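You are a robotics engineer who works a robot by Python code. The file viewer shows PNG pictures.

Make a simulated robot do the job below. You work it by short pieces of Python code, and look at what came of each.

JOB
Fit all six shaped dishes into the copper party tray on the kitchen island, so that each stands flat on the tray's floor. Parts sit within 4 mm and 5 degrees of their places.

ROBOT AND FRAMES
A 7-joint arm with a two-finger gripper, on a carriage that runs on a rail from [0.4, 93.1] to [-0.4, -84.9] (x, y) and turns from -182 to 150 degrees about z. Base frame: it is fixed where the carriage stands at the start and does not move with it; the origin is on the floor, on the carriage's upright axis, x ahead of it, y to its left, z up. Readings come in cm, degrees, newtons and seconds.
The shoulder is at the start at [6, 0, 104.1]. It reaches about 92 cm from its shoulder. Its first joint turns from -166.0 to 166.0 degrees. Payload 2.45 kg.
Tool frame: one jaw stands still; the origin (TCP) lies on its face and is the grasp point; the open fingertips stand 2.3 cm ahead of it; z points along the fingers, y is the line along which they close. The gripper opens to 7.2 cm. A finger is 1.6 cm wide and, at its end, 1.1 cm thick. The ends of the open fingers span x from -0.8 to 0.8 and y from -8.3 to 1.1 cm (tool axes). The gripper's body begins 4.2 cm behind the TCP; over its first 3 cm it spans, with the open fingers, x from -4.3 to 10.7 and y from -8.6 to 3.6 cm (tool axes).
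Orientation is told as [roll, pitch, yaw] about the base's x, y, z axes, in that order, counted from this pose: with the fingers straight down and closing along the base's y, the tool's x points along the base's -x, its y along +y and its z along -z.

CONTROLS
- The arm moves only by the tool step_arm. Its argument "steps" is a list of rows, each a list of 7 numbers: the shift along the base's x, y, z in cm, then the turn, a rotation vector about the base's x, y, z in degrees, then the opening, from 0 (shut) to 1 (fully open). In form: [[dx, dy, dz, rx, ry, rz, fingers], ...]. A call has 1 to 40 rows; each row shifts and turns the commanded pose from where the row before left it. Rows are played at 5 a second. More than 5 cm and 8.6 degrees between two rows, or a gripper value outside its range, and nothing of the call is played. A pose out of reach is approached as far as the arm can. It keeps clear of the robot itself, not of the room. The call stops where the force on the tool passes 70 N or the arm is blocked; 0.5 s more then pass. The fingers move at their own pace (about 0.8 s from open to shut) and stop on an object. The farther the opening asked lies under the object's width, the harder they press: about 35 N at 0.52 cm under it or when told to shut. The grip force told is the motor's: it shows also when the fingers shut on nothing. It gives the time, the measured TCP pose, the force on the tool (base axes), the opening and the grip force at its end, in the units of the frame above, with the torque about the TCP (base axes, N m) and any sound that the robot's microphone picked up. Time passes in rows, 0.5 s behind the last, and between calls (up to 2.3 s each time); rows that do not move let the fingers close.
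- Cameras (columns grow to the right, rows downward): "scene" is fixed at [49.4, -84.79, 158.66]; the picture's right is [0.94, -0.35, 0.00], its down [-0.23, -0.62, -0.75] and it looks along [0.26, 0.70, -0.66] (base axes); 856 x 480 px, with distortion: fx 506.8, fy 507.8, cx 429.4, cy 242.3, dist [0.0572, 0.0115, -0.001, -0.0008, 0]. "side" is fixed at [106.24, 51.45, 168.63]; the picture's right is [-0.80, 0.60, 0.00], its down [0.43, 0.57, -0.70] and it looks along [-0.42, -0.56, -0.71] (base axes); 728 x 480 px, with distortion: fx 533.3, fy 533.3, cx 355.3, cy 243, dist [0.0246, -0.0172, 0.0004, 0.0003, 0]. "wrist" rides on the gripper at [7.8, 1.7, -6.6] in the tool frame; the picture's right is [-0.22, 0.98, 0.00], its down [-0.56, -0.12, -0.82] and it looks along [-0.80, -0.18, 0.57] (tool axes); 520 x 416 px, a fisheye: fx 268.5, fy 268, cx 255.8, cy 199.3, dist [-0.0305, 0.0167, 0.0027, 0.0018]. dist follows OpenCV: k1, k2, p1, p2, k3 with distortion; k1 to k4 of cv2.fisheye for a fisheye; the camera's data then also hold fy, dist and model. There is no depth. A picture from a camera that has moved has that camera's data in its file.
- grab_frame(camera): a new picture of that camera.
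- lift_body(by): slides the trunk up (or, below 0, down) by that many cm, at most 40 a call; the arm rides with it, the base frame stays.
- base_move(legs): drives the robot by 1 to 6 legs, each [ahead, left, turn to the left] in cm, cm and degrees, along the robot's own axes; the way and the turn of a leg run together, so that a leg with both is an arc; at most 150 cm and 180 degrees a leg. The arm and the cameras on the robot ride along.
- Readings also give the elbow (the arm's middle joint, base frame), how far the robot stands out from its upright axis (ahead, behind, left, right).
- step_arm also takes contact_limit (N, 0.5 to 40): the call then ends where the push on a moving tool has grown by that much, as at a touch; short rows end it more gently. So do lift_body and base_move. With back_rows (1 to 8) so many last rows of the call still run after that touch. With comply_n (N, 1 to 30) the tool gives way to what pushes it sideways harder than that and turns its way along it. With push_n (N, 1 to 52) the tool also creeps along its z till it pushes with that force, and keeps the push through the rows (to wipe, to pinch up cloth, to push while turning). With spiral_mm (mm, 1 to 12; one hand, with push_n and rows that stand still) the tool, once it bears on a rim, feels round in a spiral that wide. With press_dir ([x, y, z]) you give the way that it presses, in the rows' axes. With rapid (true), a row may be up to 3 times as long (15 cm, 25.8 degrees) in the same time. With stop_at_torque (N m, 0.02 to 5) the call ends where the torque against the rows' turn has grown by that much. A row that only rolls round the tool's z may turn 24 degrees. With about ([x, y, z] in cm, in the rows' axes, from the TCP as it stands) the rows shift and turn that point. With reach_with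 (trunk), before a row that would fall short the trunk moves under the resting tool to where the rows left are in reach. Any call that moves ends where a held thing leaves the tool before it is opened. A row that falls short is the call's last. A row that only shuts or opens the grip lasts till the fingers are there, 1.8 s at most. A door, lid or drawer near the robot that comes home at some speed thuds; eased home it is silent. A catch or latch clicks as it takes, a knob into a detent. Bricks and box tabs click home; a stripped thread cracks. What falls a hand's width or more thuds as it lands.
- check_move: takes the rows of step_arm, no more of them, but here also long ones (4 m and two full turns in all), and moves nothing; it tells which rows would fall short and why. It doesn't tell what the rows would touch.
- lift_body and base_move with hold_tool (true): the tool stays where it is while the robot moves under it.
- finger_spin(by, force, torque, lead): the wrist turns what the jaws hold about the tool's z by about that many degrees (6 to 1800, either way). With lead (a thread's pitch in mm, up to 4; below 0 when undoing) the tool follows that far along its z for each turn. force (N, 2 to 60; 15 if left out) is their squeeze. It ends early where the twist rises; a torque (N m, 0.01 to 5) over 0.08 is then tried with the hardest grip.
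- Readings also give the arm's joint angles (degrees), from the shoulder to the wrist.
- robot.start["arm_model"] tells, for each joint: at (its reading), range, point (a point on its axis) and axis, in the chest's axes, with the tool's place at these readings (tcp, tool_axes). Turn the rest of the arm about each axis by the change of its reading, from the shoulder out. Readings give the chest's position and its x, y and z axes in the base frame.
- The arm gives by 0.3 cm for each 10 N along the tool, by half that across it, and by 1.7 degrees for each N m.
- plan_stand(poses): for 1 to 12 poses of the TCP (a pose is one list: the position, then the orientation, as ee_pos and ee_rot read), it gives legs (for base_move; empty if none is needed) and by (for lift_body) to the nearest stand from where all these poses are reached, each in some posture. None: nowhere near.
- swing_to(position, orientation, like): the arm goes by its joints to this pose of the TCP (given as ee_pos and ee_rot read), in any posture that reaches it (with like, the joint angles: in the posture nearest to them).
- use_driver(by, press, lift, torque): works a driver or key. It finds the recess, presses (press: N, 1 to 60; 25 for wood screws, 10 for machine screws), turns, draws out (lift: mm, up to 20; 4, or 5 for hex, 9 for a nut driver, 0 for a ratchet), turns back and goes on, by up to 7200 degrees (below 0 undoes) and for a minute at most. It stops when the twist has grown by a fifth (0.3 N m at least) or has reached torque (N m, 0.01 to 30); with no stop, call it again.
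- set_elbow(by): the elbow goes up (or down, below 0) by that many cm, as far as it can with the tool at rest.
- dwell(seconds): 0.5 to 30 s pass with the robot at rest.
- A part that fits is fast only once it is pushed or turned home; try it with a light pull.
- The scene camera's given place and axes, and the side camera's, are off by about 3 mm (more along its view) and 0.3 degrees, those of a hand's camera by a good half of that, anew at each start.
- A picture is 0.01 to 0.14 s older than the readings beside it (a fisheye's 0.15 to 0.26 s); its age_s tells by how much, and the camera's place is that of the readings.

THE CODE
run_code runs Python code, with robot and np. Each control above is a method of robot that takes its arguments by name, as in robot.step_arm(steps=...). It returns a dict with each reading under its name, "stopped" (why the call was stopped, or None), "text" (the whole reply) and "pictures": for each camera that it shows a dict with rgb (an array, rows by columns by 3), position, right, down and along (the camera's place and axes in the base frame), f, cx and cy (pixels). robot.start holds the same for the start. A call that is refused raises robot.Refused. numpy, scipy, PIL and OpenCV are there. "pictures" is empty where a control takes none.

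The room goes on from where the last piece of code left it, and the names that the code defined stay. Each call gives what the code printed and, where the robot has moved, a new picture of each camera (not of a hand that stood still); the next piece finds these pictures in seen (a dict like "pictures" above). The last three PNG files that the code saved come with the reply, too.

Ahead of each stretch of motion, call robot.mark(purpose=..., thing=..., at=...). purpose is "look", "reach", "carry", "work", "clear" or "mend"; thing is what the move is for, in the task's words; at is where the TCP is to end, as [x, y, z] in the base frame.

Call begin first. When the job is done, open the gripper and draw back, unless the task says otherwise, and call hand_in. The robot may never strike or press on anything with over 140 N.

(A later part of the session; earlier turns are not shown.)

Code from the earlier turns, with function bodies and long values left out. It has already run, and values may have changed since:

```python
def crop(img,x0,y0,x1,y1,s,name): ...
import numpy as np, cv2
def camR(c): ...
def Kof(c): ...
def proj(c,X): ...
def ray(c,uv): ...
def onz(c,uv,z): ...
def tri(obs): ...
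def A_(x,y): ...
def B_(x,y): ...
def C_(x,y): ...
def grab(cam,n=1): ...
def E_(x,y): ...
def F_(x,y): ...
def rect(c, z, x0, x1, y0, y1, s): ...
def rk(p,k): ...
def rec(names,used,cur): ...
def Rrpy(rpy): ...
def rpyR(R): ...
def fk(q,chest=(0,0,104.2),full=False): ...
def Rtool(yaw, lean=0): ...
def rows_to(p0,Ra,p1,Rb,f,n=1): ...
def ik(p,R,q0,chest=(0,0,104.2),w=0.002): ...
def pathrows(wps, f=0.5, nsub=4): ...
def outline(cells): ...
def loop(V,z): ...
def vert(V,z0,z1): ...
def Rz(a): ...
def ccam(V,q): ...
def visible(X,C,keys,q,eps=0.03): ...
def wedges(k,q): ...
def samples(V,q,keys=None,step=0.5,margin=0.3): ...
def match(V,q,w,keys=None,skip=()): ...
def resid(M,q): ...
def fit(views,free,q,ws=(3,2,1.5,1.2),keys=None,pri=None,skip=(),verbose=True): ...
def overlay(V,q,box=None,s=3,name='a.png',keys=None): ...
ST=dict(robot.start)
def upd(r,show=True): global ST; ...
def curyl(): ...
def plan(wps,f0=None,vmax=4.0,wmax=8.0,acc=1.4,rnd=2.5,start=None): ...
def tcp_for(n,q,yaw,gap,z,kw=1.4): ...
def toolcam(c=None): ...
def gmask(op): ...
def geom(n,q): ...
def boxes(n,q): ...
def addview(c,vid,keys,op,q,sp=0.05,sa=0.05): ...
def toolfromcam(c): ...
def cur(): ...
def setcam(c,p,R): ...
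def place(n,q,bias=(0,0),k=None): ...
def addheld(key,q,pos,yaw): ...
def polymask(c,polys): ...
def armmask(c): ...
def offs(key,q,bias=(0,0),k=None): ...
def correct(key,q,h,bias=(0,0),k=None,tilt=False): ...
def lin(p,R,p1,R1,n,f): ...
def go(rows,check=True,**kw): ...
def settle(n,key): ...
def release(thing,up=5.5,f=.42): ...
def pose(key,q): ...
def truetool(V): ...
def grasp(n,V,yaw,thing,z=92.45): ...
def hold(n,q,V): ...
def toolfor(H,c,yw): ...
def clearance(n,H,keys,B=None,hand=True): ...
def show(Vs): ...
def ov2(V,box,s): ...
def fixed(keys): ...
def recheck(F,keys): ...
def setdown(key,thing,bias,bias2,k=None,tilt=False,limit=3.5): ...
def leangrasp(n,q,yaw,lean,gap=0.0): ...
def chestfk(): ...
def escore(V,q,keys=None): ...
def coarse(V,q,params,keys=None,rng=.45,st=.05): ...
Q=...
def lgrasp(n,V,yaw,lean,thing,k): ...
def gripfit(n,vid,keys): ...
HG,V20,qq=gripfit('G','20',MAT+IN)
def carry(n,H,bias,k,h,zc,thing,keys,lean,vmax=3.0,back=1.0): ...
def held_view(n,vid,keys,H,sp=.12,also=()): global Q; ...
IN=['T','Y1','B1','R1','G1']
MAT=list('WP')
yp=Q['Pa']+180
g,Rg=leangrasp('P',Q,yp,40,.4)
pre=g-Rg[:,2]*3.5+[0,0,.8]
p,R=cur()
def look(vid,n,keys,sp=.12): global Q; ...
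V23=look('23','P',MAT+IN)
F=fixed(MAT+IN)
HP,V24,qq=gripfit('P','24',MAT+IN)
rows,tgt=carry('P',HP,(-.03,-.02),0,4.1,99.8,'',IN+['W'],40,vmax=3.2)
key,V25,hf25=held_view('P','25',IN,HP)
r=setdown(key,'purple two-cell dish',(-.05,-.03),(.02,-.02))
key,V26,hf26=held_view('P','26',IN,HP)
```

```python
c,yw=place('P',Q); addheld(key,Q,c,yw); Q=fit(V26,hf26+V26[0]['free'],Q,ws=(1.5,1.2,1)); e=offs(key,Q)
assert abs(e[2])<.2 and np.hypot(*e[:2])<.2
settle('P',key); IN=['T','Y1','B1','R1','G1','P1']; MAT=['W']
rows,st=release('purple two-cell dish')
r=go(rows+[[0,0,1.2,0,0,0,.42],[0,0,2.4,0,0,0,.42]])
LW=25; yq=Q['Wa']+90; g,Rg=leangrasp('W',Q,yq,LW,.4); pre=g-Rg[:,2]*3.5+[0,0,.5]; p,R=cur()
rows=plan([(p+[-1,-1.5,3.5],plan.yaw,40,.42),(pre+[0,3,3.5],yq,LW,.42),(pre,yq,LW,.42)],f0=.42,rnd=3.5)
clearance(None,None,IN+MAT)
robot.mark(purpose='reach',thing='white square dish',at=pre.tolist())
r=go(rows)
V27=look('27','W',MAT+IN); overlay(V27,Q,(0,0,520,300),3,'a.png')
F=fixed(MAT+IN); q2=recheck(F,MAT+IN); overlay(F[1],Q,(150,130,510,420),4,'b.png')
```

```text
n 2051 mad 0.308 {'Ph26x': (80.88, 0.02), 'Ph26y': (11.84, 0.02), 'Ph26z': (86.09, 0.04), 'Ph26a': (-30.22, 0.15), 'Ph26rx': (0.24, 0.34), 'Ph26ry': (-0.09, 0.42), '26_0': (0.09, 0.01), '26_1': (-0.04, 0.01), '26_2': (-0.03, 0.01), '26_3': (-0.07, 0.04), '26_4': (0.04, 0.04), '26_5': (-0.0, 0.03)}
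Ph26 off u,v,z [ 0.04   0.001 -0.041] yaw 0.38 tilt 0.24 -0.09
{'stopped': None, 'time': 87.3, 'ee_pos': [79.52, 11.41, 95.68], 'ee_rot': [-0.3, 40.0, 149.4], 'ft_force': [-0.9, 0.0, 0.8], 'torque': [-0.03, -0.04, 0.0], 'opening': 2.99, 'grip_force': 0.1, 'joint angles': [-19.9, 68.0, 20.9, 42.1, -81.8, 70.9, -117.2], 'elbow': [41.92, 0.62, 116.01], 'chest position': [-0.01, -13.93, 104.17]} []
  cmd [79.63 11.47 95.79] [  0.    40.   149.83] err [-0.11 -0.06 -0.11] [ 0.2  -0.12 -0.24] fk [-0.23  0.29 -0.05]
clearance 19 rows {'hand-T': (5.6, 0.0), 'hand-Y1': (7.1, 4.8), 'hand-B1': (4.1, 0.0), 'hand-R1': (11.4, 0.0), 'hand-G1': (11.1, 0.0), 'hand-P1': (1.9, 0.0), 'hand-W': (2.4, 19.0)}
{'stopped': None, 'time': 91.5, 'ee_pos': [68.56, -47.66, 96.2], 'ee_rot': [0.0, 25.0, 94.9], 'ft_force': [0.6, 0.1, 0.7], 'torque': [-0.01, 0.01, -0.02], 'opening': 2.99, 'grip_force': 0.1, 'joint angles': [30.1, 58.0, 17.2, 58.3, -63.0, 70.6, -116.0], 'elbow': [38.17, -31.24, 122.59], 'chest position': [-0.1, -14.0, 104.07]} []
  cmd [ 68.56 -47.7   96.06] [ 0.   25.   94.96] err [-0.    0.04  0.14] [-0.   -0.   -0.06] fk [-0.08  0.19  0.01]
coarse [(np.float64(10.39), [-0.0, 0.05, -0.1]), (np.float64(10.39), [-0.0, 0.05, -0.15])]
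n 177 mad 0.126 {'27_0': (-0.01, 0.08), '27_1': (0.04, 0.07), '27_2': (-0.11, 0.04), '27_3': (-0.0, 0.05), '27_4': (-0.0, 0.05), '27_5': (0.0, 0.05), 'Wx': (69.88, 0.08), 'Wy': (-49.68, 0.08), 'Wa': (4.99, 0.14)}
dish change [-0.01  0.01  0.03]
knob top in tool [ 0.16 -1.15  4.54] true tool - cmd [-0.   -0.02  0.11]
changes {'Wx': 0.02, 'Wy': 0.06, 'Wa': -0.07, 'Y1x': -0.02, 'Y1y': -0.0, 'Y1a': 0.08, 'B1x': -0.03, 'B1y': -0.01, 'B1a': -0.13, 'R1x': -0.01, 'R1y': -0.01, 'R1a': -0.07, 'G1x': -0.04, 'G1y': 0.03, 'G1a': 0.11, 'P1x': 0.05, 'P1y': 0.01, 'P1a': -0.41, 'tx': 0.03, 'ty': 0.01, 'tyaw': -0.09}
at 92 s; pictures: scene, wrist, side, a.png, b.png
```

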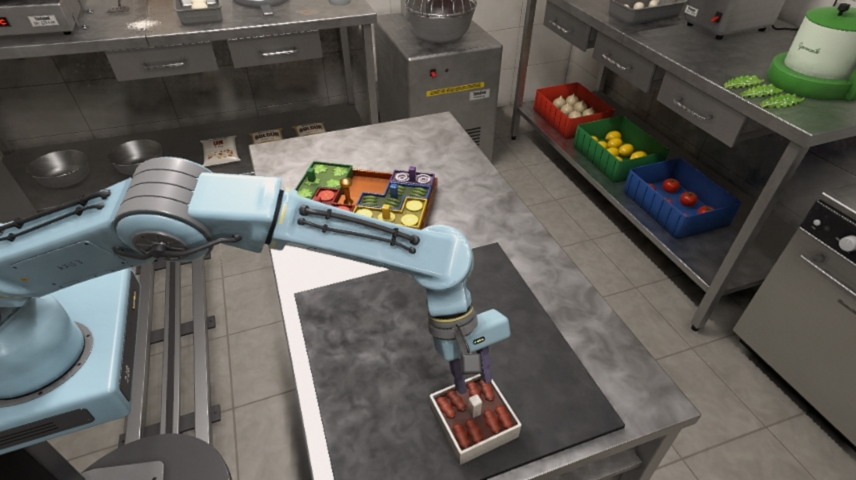

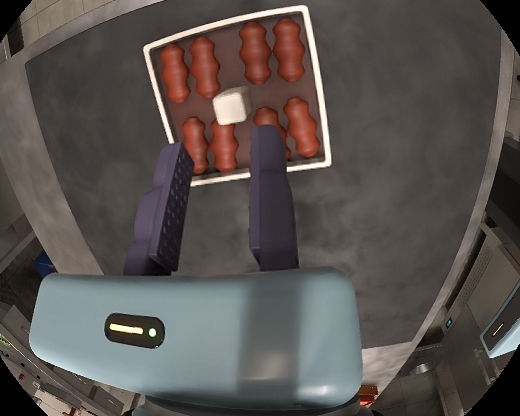

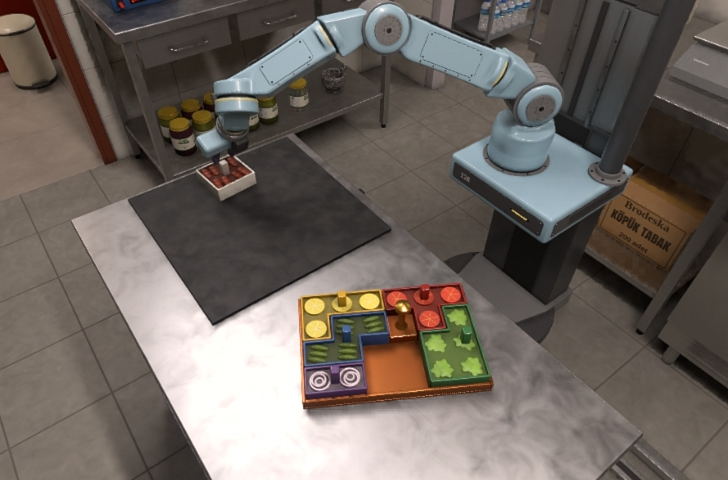

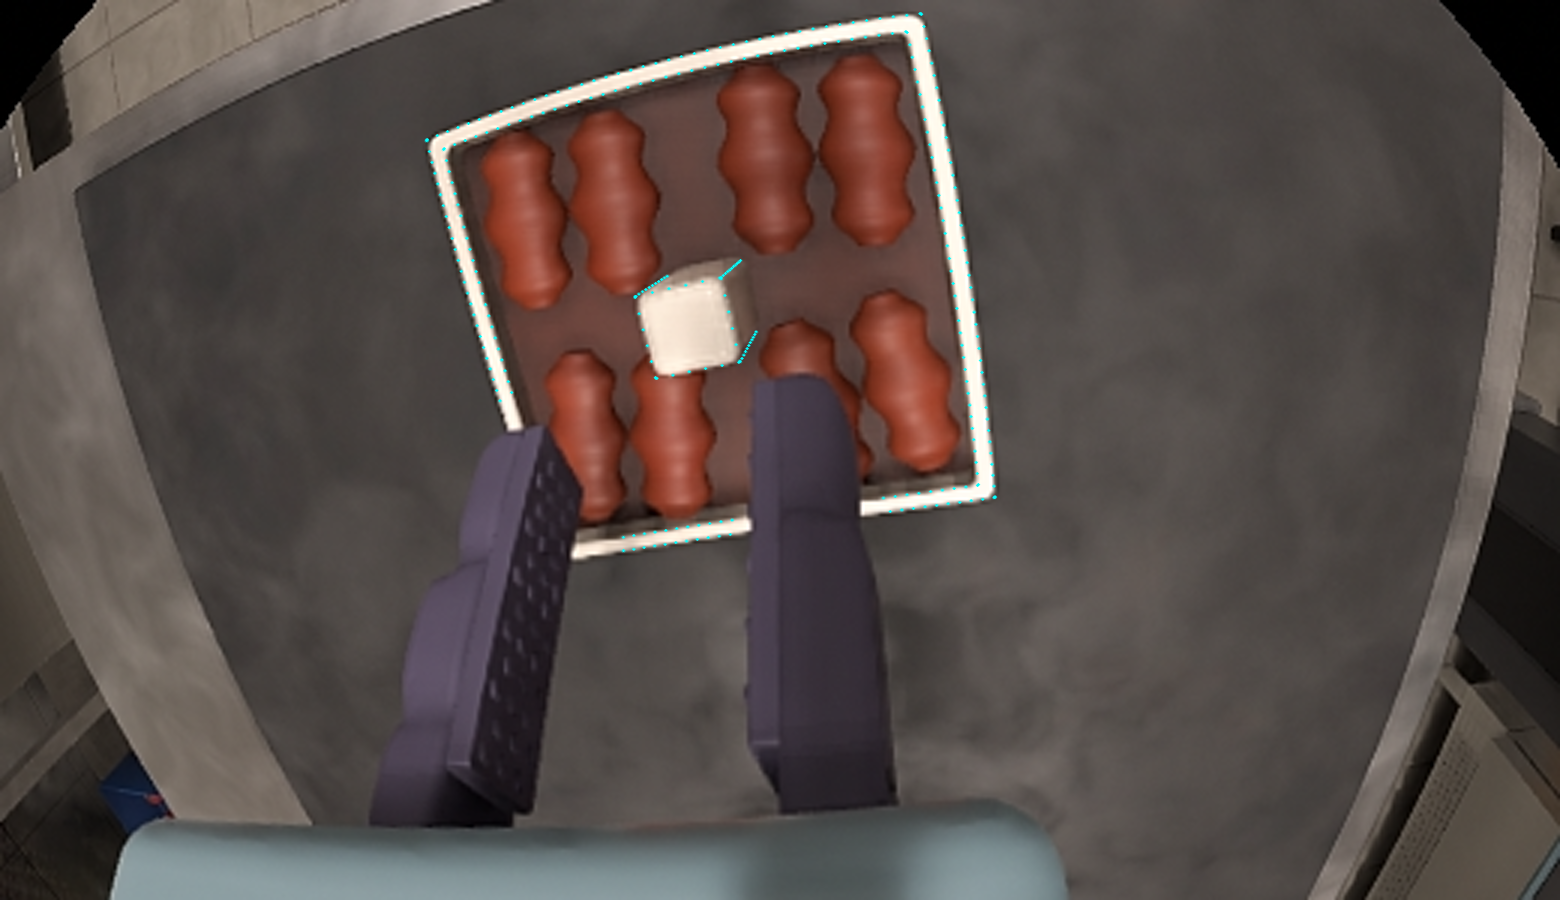

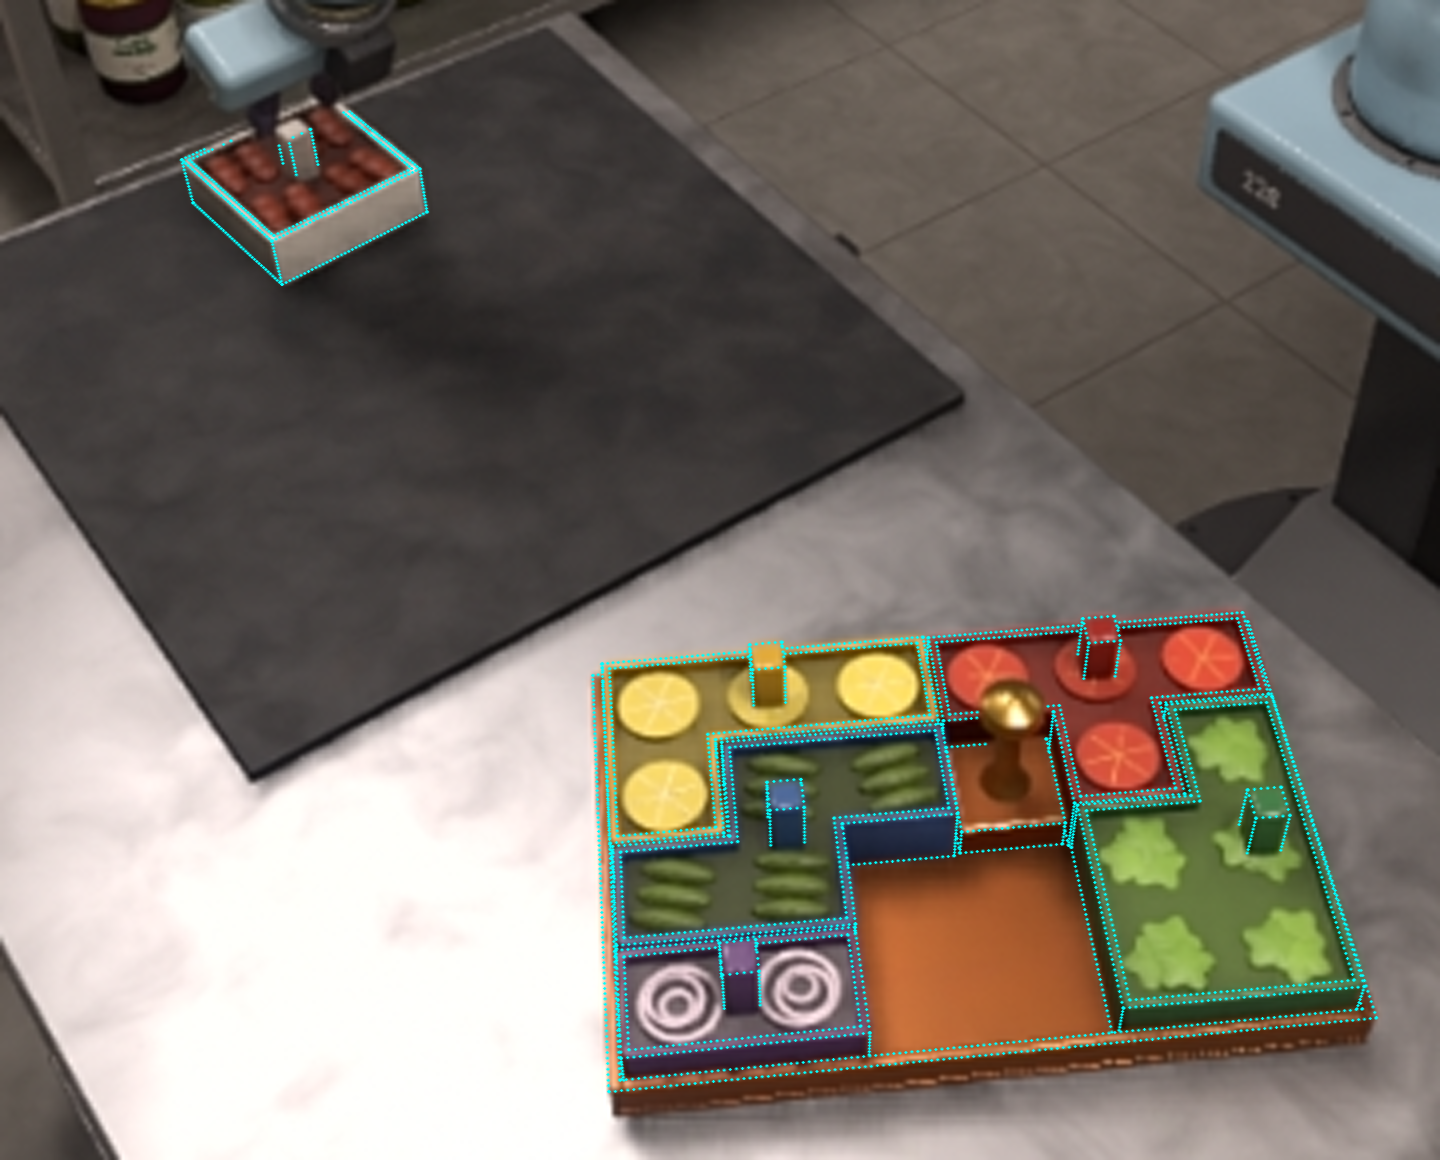

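```python
r=lgrasp('W',V27,Q['Wa']+90,LW,'white square dish',1)
assert 1.35<r['opening']<1.7 and r['grip_force']>25
HW,V28,qq=gripfit('W','28',MAT+IN)
assert abs(HW[1][1]+.75)<.2
rows,tgt=carry('W',HW,(-.04,-.02),1,4.1,103.0,'',IN,LW,vmax=3.4)
robot.mark(purpose='carry',thing='white square dish',at=tgt.tolist())
r=go(rows)
key,V29,hf29=held_view('W','29',IN,HW,also=[k+a for k in ('B1','P1','G1') for a in 'xya']); offs(key,Q,k=1)
for k in IN[1:]: offs(k,Q)
show(V29)
```

```text
every row is in reach
{'stopped': None, 'time': 93.5, 'ee_pos': [68.91, -49.14, 92.41], 'ee_rot': [0.1, 25.0, 94.9], 'ft_force': [0.5, -0.9, 0.3], 'torque': [-0.04, 0.06, -0.01], 'opening': 1.55, 'grip_force': 34.7, 'joint angles': [30.4, 62.2, 16.6, 55.7, -62.9, 68.3, -115.3], 'elbow': [38.8, -32.18, 119.66], 'chest position': [-0.1, -14.0, 104.07]} []
  cmd [ 69.08 -49.12  92.33] [-0.   25.   94.99] err [-0.17 -0.02  0.08] [-0.01  0.09 -0.13] fk [-0.12  0.29  0.09]
coarse [(np.float64(10.89), [-0.05, 0.05, -0.0]), (np.float64(10.73), [-0.05, 0.1, -0.05])]
n 150 mad 0.131 {'28_0': (-0.04, 0.08), '28_1': (0.06, 0.07), '28_2': (-0.04, 0.04), '28_3': (-0.0, 0.05), '28_4': (0.01, 0.05), '28_5': (0.0, 0.05), 'Wx': (69.86, 0.08), 'Wy': (-49.7, 0.08), 'Wa': (5.06, 0.12)}
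dish in tool [-2.02 -0.68  5.91]
[69.64 14.66 96.45] [  0.    25.   149.33] 149.33262388832586
clearance 27 rows {'dish-T': (0.8, 23.5), 'dish-Y1': (4.7, 16.8), 'dish-B1': (0.8, 27.0), 'dish-R1': (0.8, 27.0), 'dish-G1': (0.8, 27.0), 'dish-P1': (0.8, 27.0), 'hand-T': (4.7, 25.8), 'hand-Y1': (8.5, 19.2), 'hand-B1': (5.8, 27.0), 'hand-R1': (7.5, 27.0), 'hand-G1': (6.7, 27.0), 'hand-P1': (6.8, 27.0)}
{'stopped': None, 'time': 99.2, 'ee_pos': [69.52, 14.51, 96.53], 'ee_rot': [-0.3, 24.9, 149.0], 'ft_force': [-0.1, 0.1, -2.9], 'torque': [-0.04, 0.01, 0.01], 'opening': 1.55, 'grip_force': 35.0, 'joint angles': [-16.4, 56.9, 29.0, 64.1, -74.1, 72.2, -111.5], 'elbow': [40.08, -2.36, 123.68], 'chest position': [-0.05, -14.09, 104.17]} []
  cmd [69.64 14.66 96.45] [  0.    25.   149.33] err [-0.12 -0.15  0.08] [ 0.28 -0.05 -0.21] fk [-0.28 -0.    0.06]
coarse [(np.float64(7.14), [0.15, 0.05, -0.3]), (np.float64(7.1), [0.15, 0.1, -0.3])]
coarse [(np.float64(8.99), [-0.0, 0.1, 0.05]), (np.float64(8.97), [-0.0, 0.1, -0.0])]
n 2189 mad 0.281 {'Wh29x': (70.53, 0.02), 'Wh29y': (14.84, 0.02), 'Wh29z': (90.55, 0.02), 'Wh29a': (59.33, 0.12), 'Wh29rx': (0.2, 0.37), 'Wh29ry': (-0.01, 0.23), '29_0': (0.14, 0.02), '29_1': (0.07, 0.02), '29_2': (-0.31, 0.02), '29_3': (-0.02, 0.04), '29_4': (-0.02, 0.04), '29_5': (0.0, 0.04)}
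n 2185 mad 0.268 {'Wh29x': (70.54, 0.02), 'Wh29y': (14.84, 0.02), 'Wh29z': (90.56, 0.03), 'Wh29a': (59.31, 0.12), 'Wh29rx': (0.2, 0.37), 'Wh29ry': (-0.01, 0.23), '29_0': (0.13, 0.02), '29_1': (0.07, 0.02), '29_2': (-0.32, 0.02), '29_3': (-0.02, 0.04), '29_4': (-0.02, 0.05), '29_5': (-0.01, 0.04), 'B1x': (74.65, 0.02), 'B1y': (6.45, 0.02), 'B1a': (59.02, 0.18), 'P1x': (80.91, 0.03), 'P1y': (11.82, 0.02), 'P1a': (-30.29, 0.26), 'G1x': (58.07, 0.03), 'G1y': (19.3, 0.02), 'G1a': (59.18, 0.22)}
Wh29 off u,v,z [-0.03  -0.084  4.42 ] yaw -0.09 tilt 0.2 -0.01
Y1 off u,v,z [ 0.099 -0.083  0.   ] yaw 0.09 tilt 0 0
B1 off u,v,z [ 0.014 -0.037  0.   ] yaw -0.38 tilt 0 0
R1 off u,v,z [ 0.011 -0.02   0.   ] yaw -0.1 tilt 0 0
G1 off u,v,z [-0.081 -0.004  0.   ] yaw -0.22 tilt 0 0
P1 off u,v,z [ 0.076 -0.001  0.   ] yaw 0.31 tilt 0 0
at 99 s; pictures: scene, wrist, side, a.png, b.png, c.png
```

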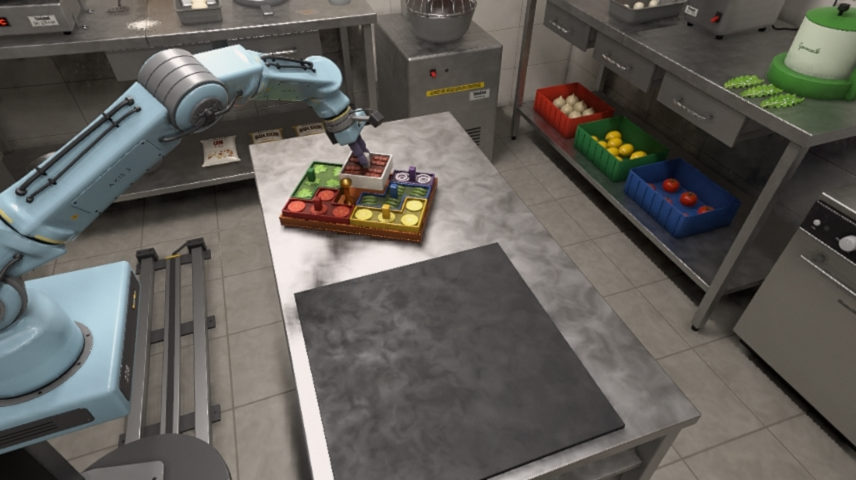

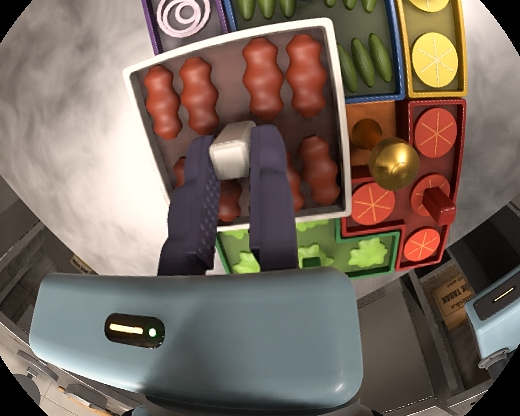

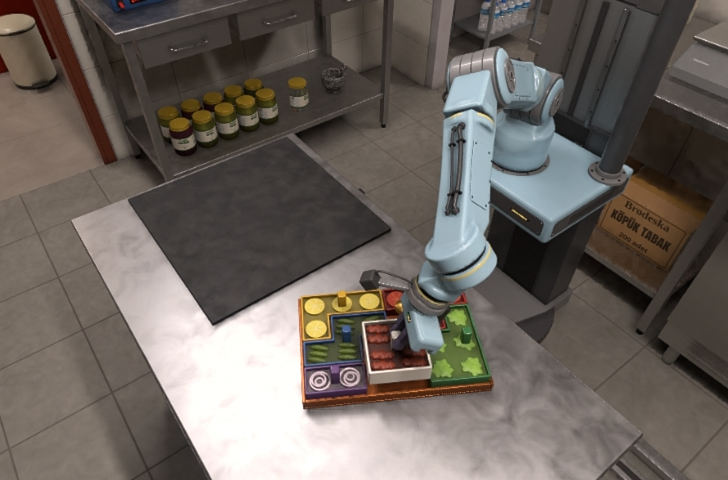

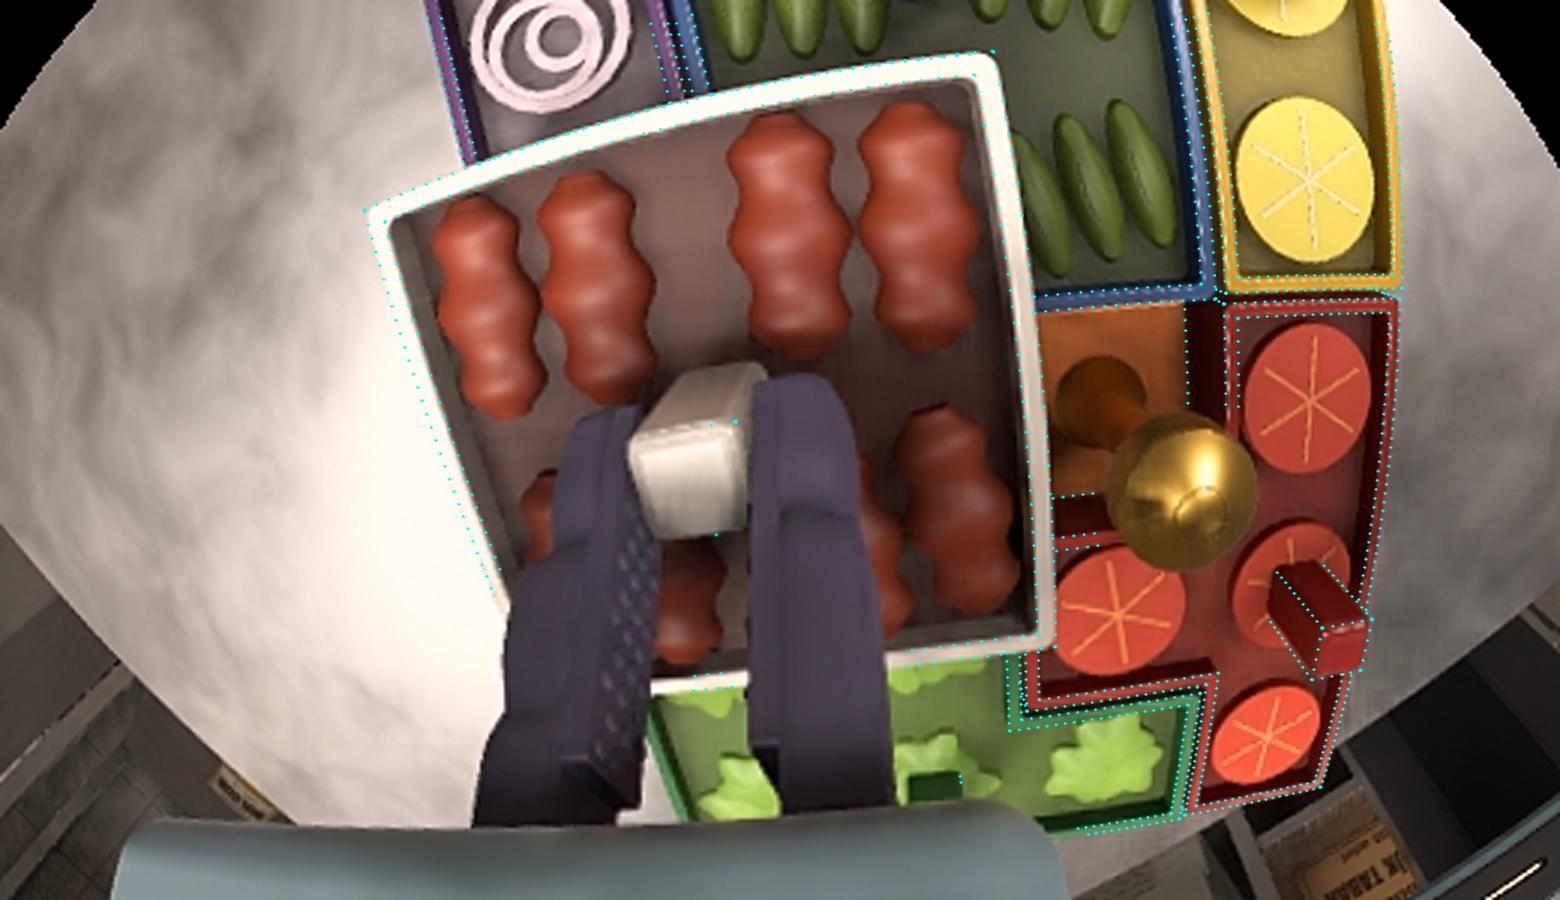

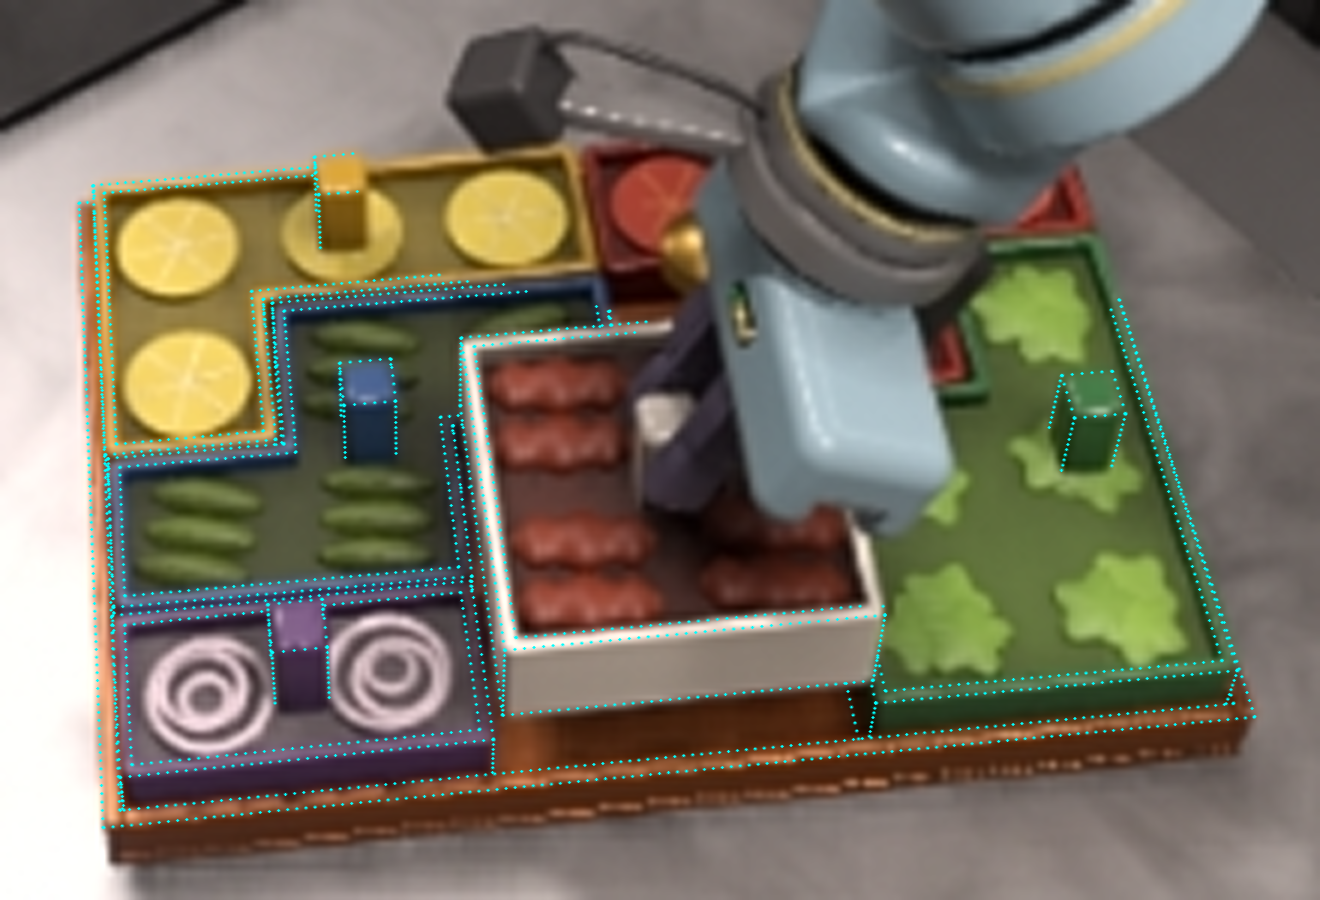

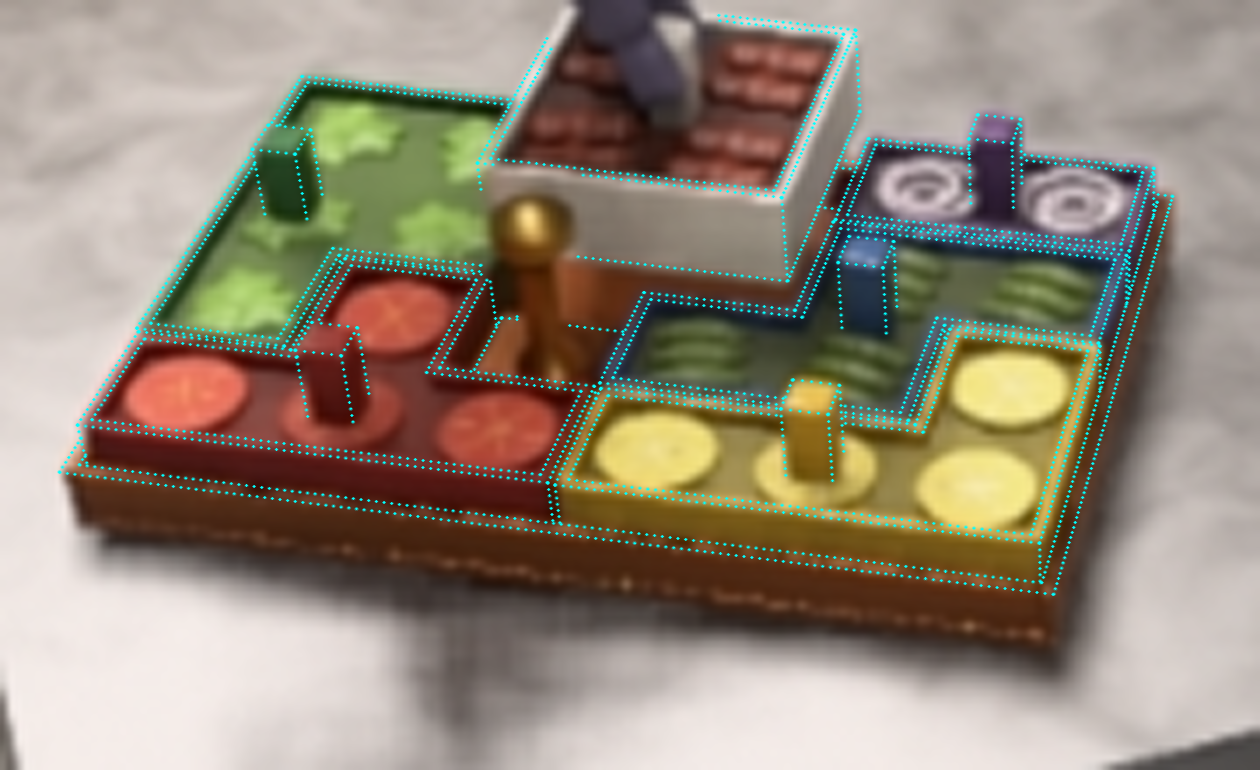

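```python
for dz in (0,-.3):
    q=dict(Q); q[key+'z']+=dz; q=fit(V29[1:],hf29,q,ws=(2,1.2,1),keys=[key],verbose=False); offs(key,q,k=1)
q=dict(Q); q['29_2']=-.05; q[key+'z']-=.25
q=fit(V29,hf29+V29[0]['free'],q,ws=(1.5,1.2,1)); offs(key,q,k=1)
q=fit(V29[:1],hf29+V29[0]['free'],Q,ws=(1.2,1),pri={k:(0,.3) for k in V29[0]['free']}); offs(key,q,k=1)
print(V29[0]['cam']['position0']-V29[0]['cam']['position'], ccam(V29[0],Q)['position']-V29[0]['cam']['position'])
overlay(V29[0],Q,(290,0,480,290),5,'a.png')
```

```text
Wh29 off u,v,z [-0.009 -0.128  4.26 ] yaw 0.2 tilt -0.02 0.0
Wh29 off u,v,z [-0.011 -0.135  4.247] yaw 0.2 tilt -0.01 -0.0
n 2187 mad 0.268 {'Wh29x': (70.54, 0.02), 'Wh29y': (14.84, 0.02), 'Wh29z': (90.56, 0.02), 'Wh29a': (59.31, 0.12), 'Wh29rx': (0.2, 0.37), 'Wh29ry': (-0.01, 0.23), '29_0': (0.13, 0.02), '29_1': (0.07, 0.02), '29_2': (-0.32, 0.01), '29_3': (-0.02, 0.04), '29_4': (-0.02, 0.04), '29_5': (-0.01, 0.04)}
Wh29 off u,v,z [-0.03  -0.083  4.42 ] yaw -0.09 tilt 0.2 -0.01
n 619 mad 0.196 {'Wh29x': (70.54, 0.02), 'Wh29y': (14.85, 0.02), 'Wh29z': (90.56, 0.03), 'Wh29a': (59.31, 0.12), 'Wh29rx': (0.16, 0.39), 'Wh29ry': (-0.05, 0.24), '29_0': (0.12, 0.04), '29_1': (0.09, 0.03), '29_2': (-0.31, 0.03), '29_3': (-0.08, 0.08), '29_4': (-0.04, 0.12), '29_5': (-0.01, 0.06)}
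Wh29 off u,v,z [-0.033 -0.081  4.428] yaw -0.09 tilt 0.16 -0.05
[-0.29195665 -0.26016048 -0.02852481] [-0.25139499 -0.29552237  0.24292006]
at 99 s; pictures: a.png
```

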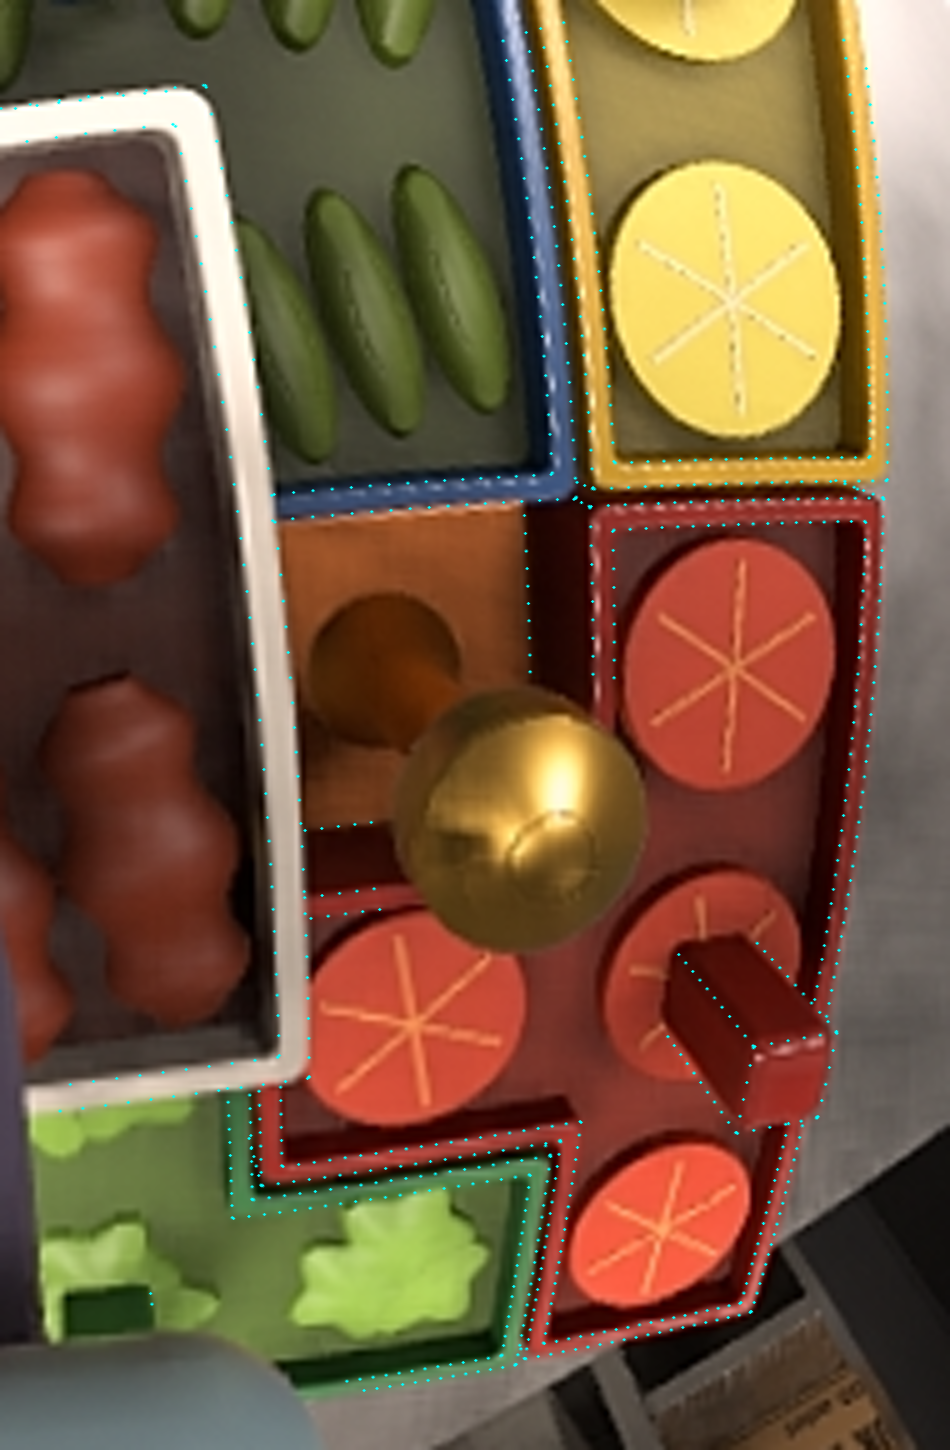

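```python
Q[key+'z']=Q['tz']+4.27
r=setdown(key,'white square dish',(-.035,-.01),(-.035,-.01),k=1)
key,V30,hf30=held_view('W','30',IN,HW); offs(key,Q,k=1); show(V30)
```

```text
{'stopped': "stopped in row 20: the force on the tool changed by as much as was asked; the commanded pose now lies on the row's line, as far along as the tool got", 'time': 103.8, 'ee_pos': [69.55, 14.72, 92.31], 'ee_rot': [-0.2, 25.1, 149.0], 'ft_force': [0.4, 0.9, 0.3], 'torque': [0.01, 0.06, 0.02], 'opening': 1.55, 'grip_force': 34.4, 'joint angles': [-17.0, 60.0, 27.6, 65.2, -75.1, 68.3, -107.2], 'elbow': [40.58, -1.48, 121.79], 'chest position': [-0.07, -14.1, 104.17]} []
  cmd [69.67 14.72 92.28] [  0.    25.   149.43] err [-0.12 -0.    0.03] [ 0.1  -0.18 -0.34] fk [-0.26 -0.03 -0.03]
height left by command 0.11
coarse [(np.float64(6.97), [0.05, -0.0, -0.05]), (np.float64(6.9), [0.05, -0.05, -0.05])]
coarse [(np.float64(9.04), [-0.0, 0.05, -0.0]), (np.float64(9.03), [0.05, 0.05, -0.0])]
n 2137 mad 0.279 {'Wh30x': (70.6, 0.01), 'Wh30y': (14.93, 0.02), 'Wh30z': (86.1, 0.02), 'Wh30a': (59.3, 0.12), 'Wh30rx': (0.12, 0.36), 'Wh30ry': (0.02, 0.24), '30_0': (0.06, 0.01), '30_1': (-0.02, 0.01), '30_2': (-0.05, 0.01), '30_3': (-0.04, 0.04), '30_4': (0.03, 0.04), '30_5': (-0.02, 0.03)}
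Wh30 off u,v,z [-0.021  0.026 -0.035] yaw -0.1 tilt 0.12 0.02
at 104 s; pictures: scene, wrist, side, a.png, b.png, c.png
```

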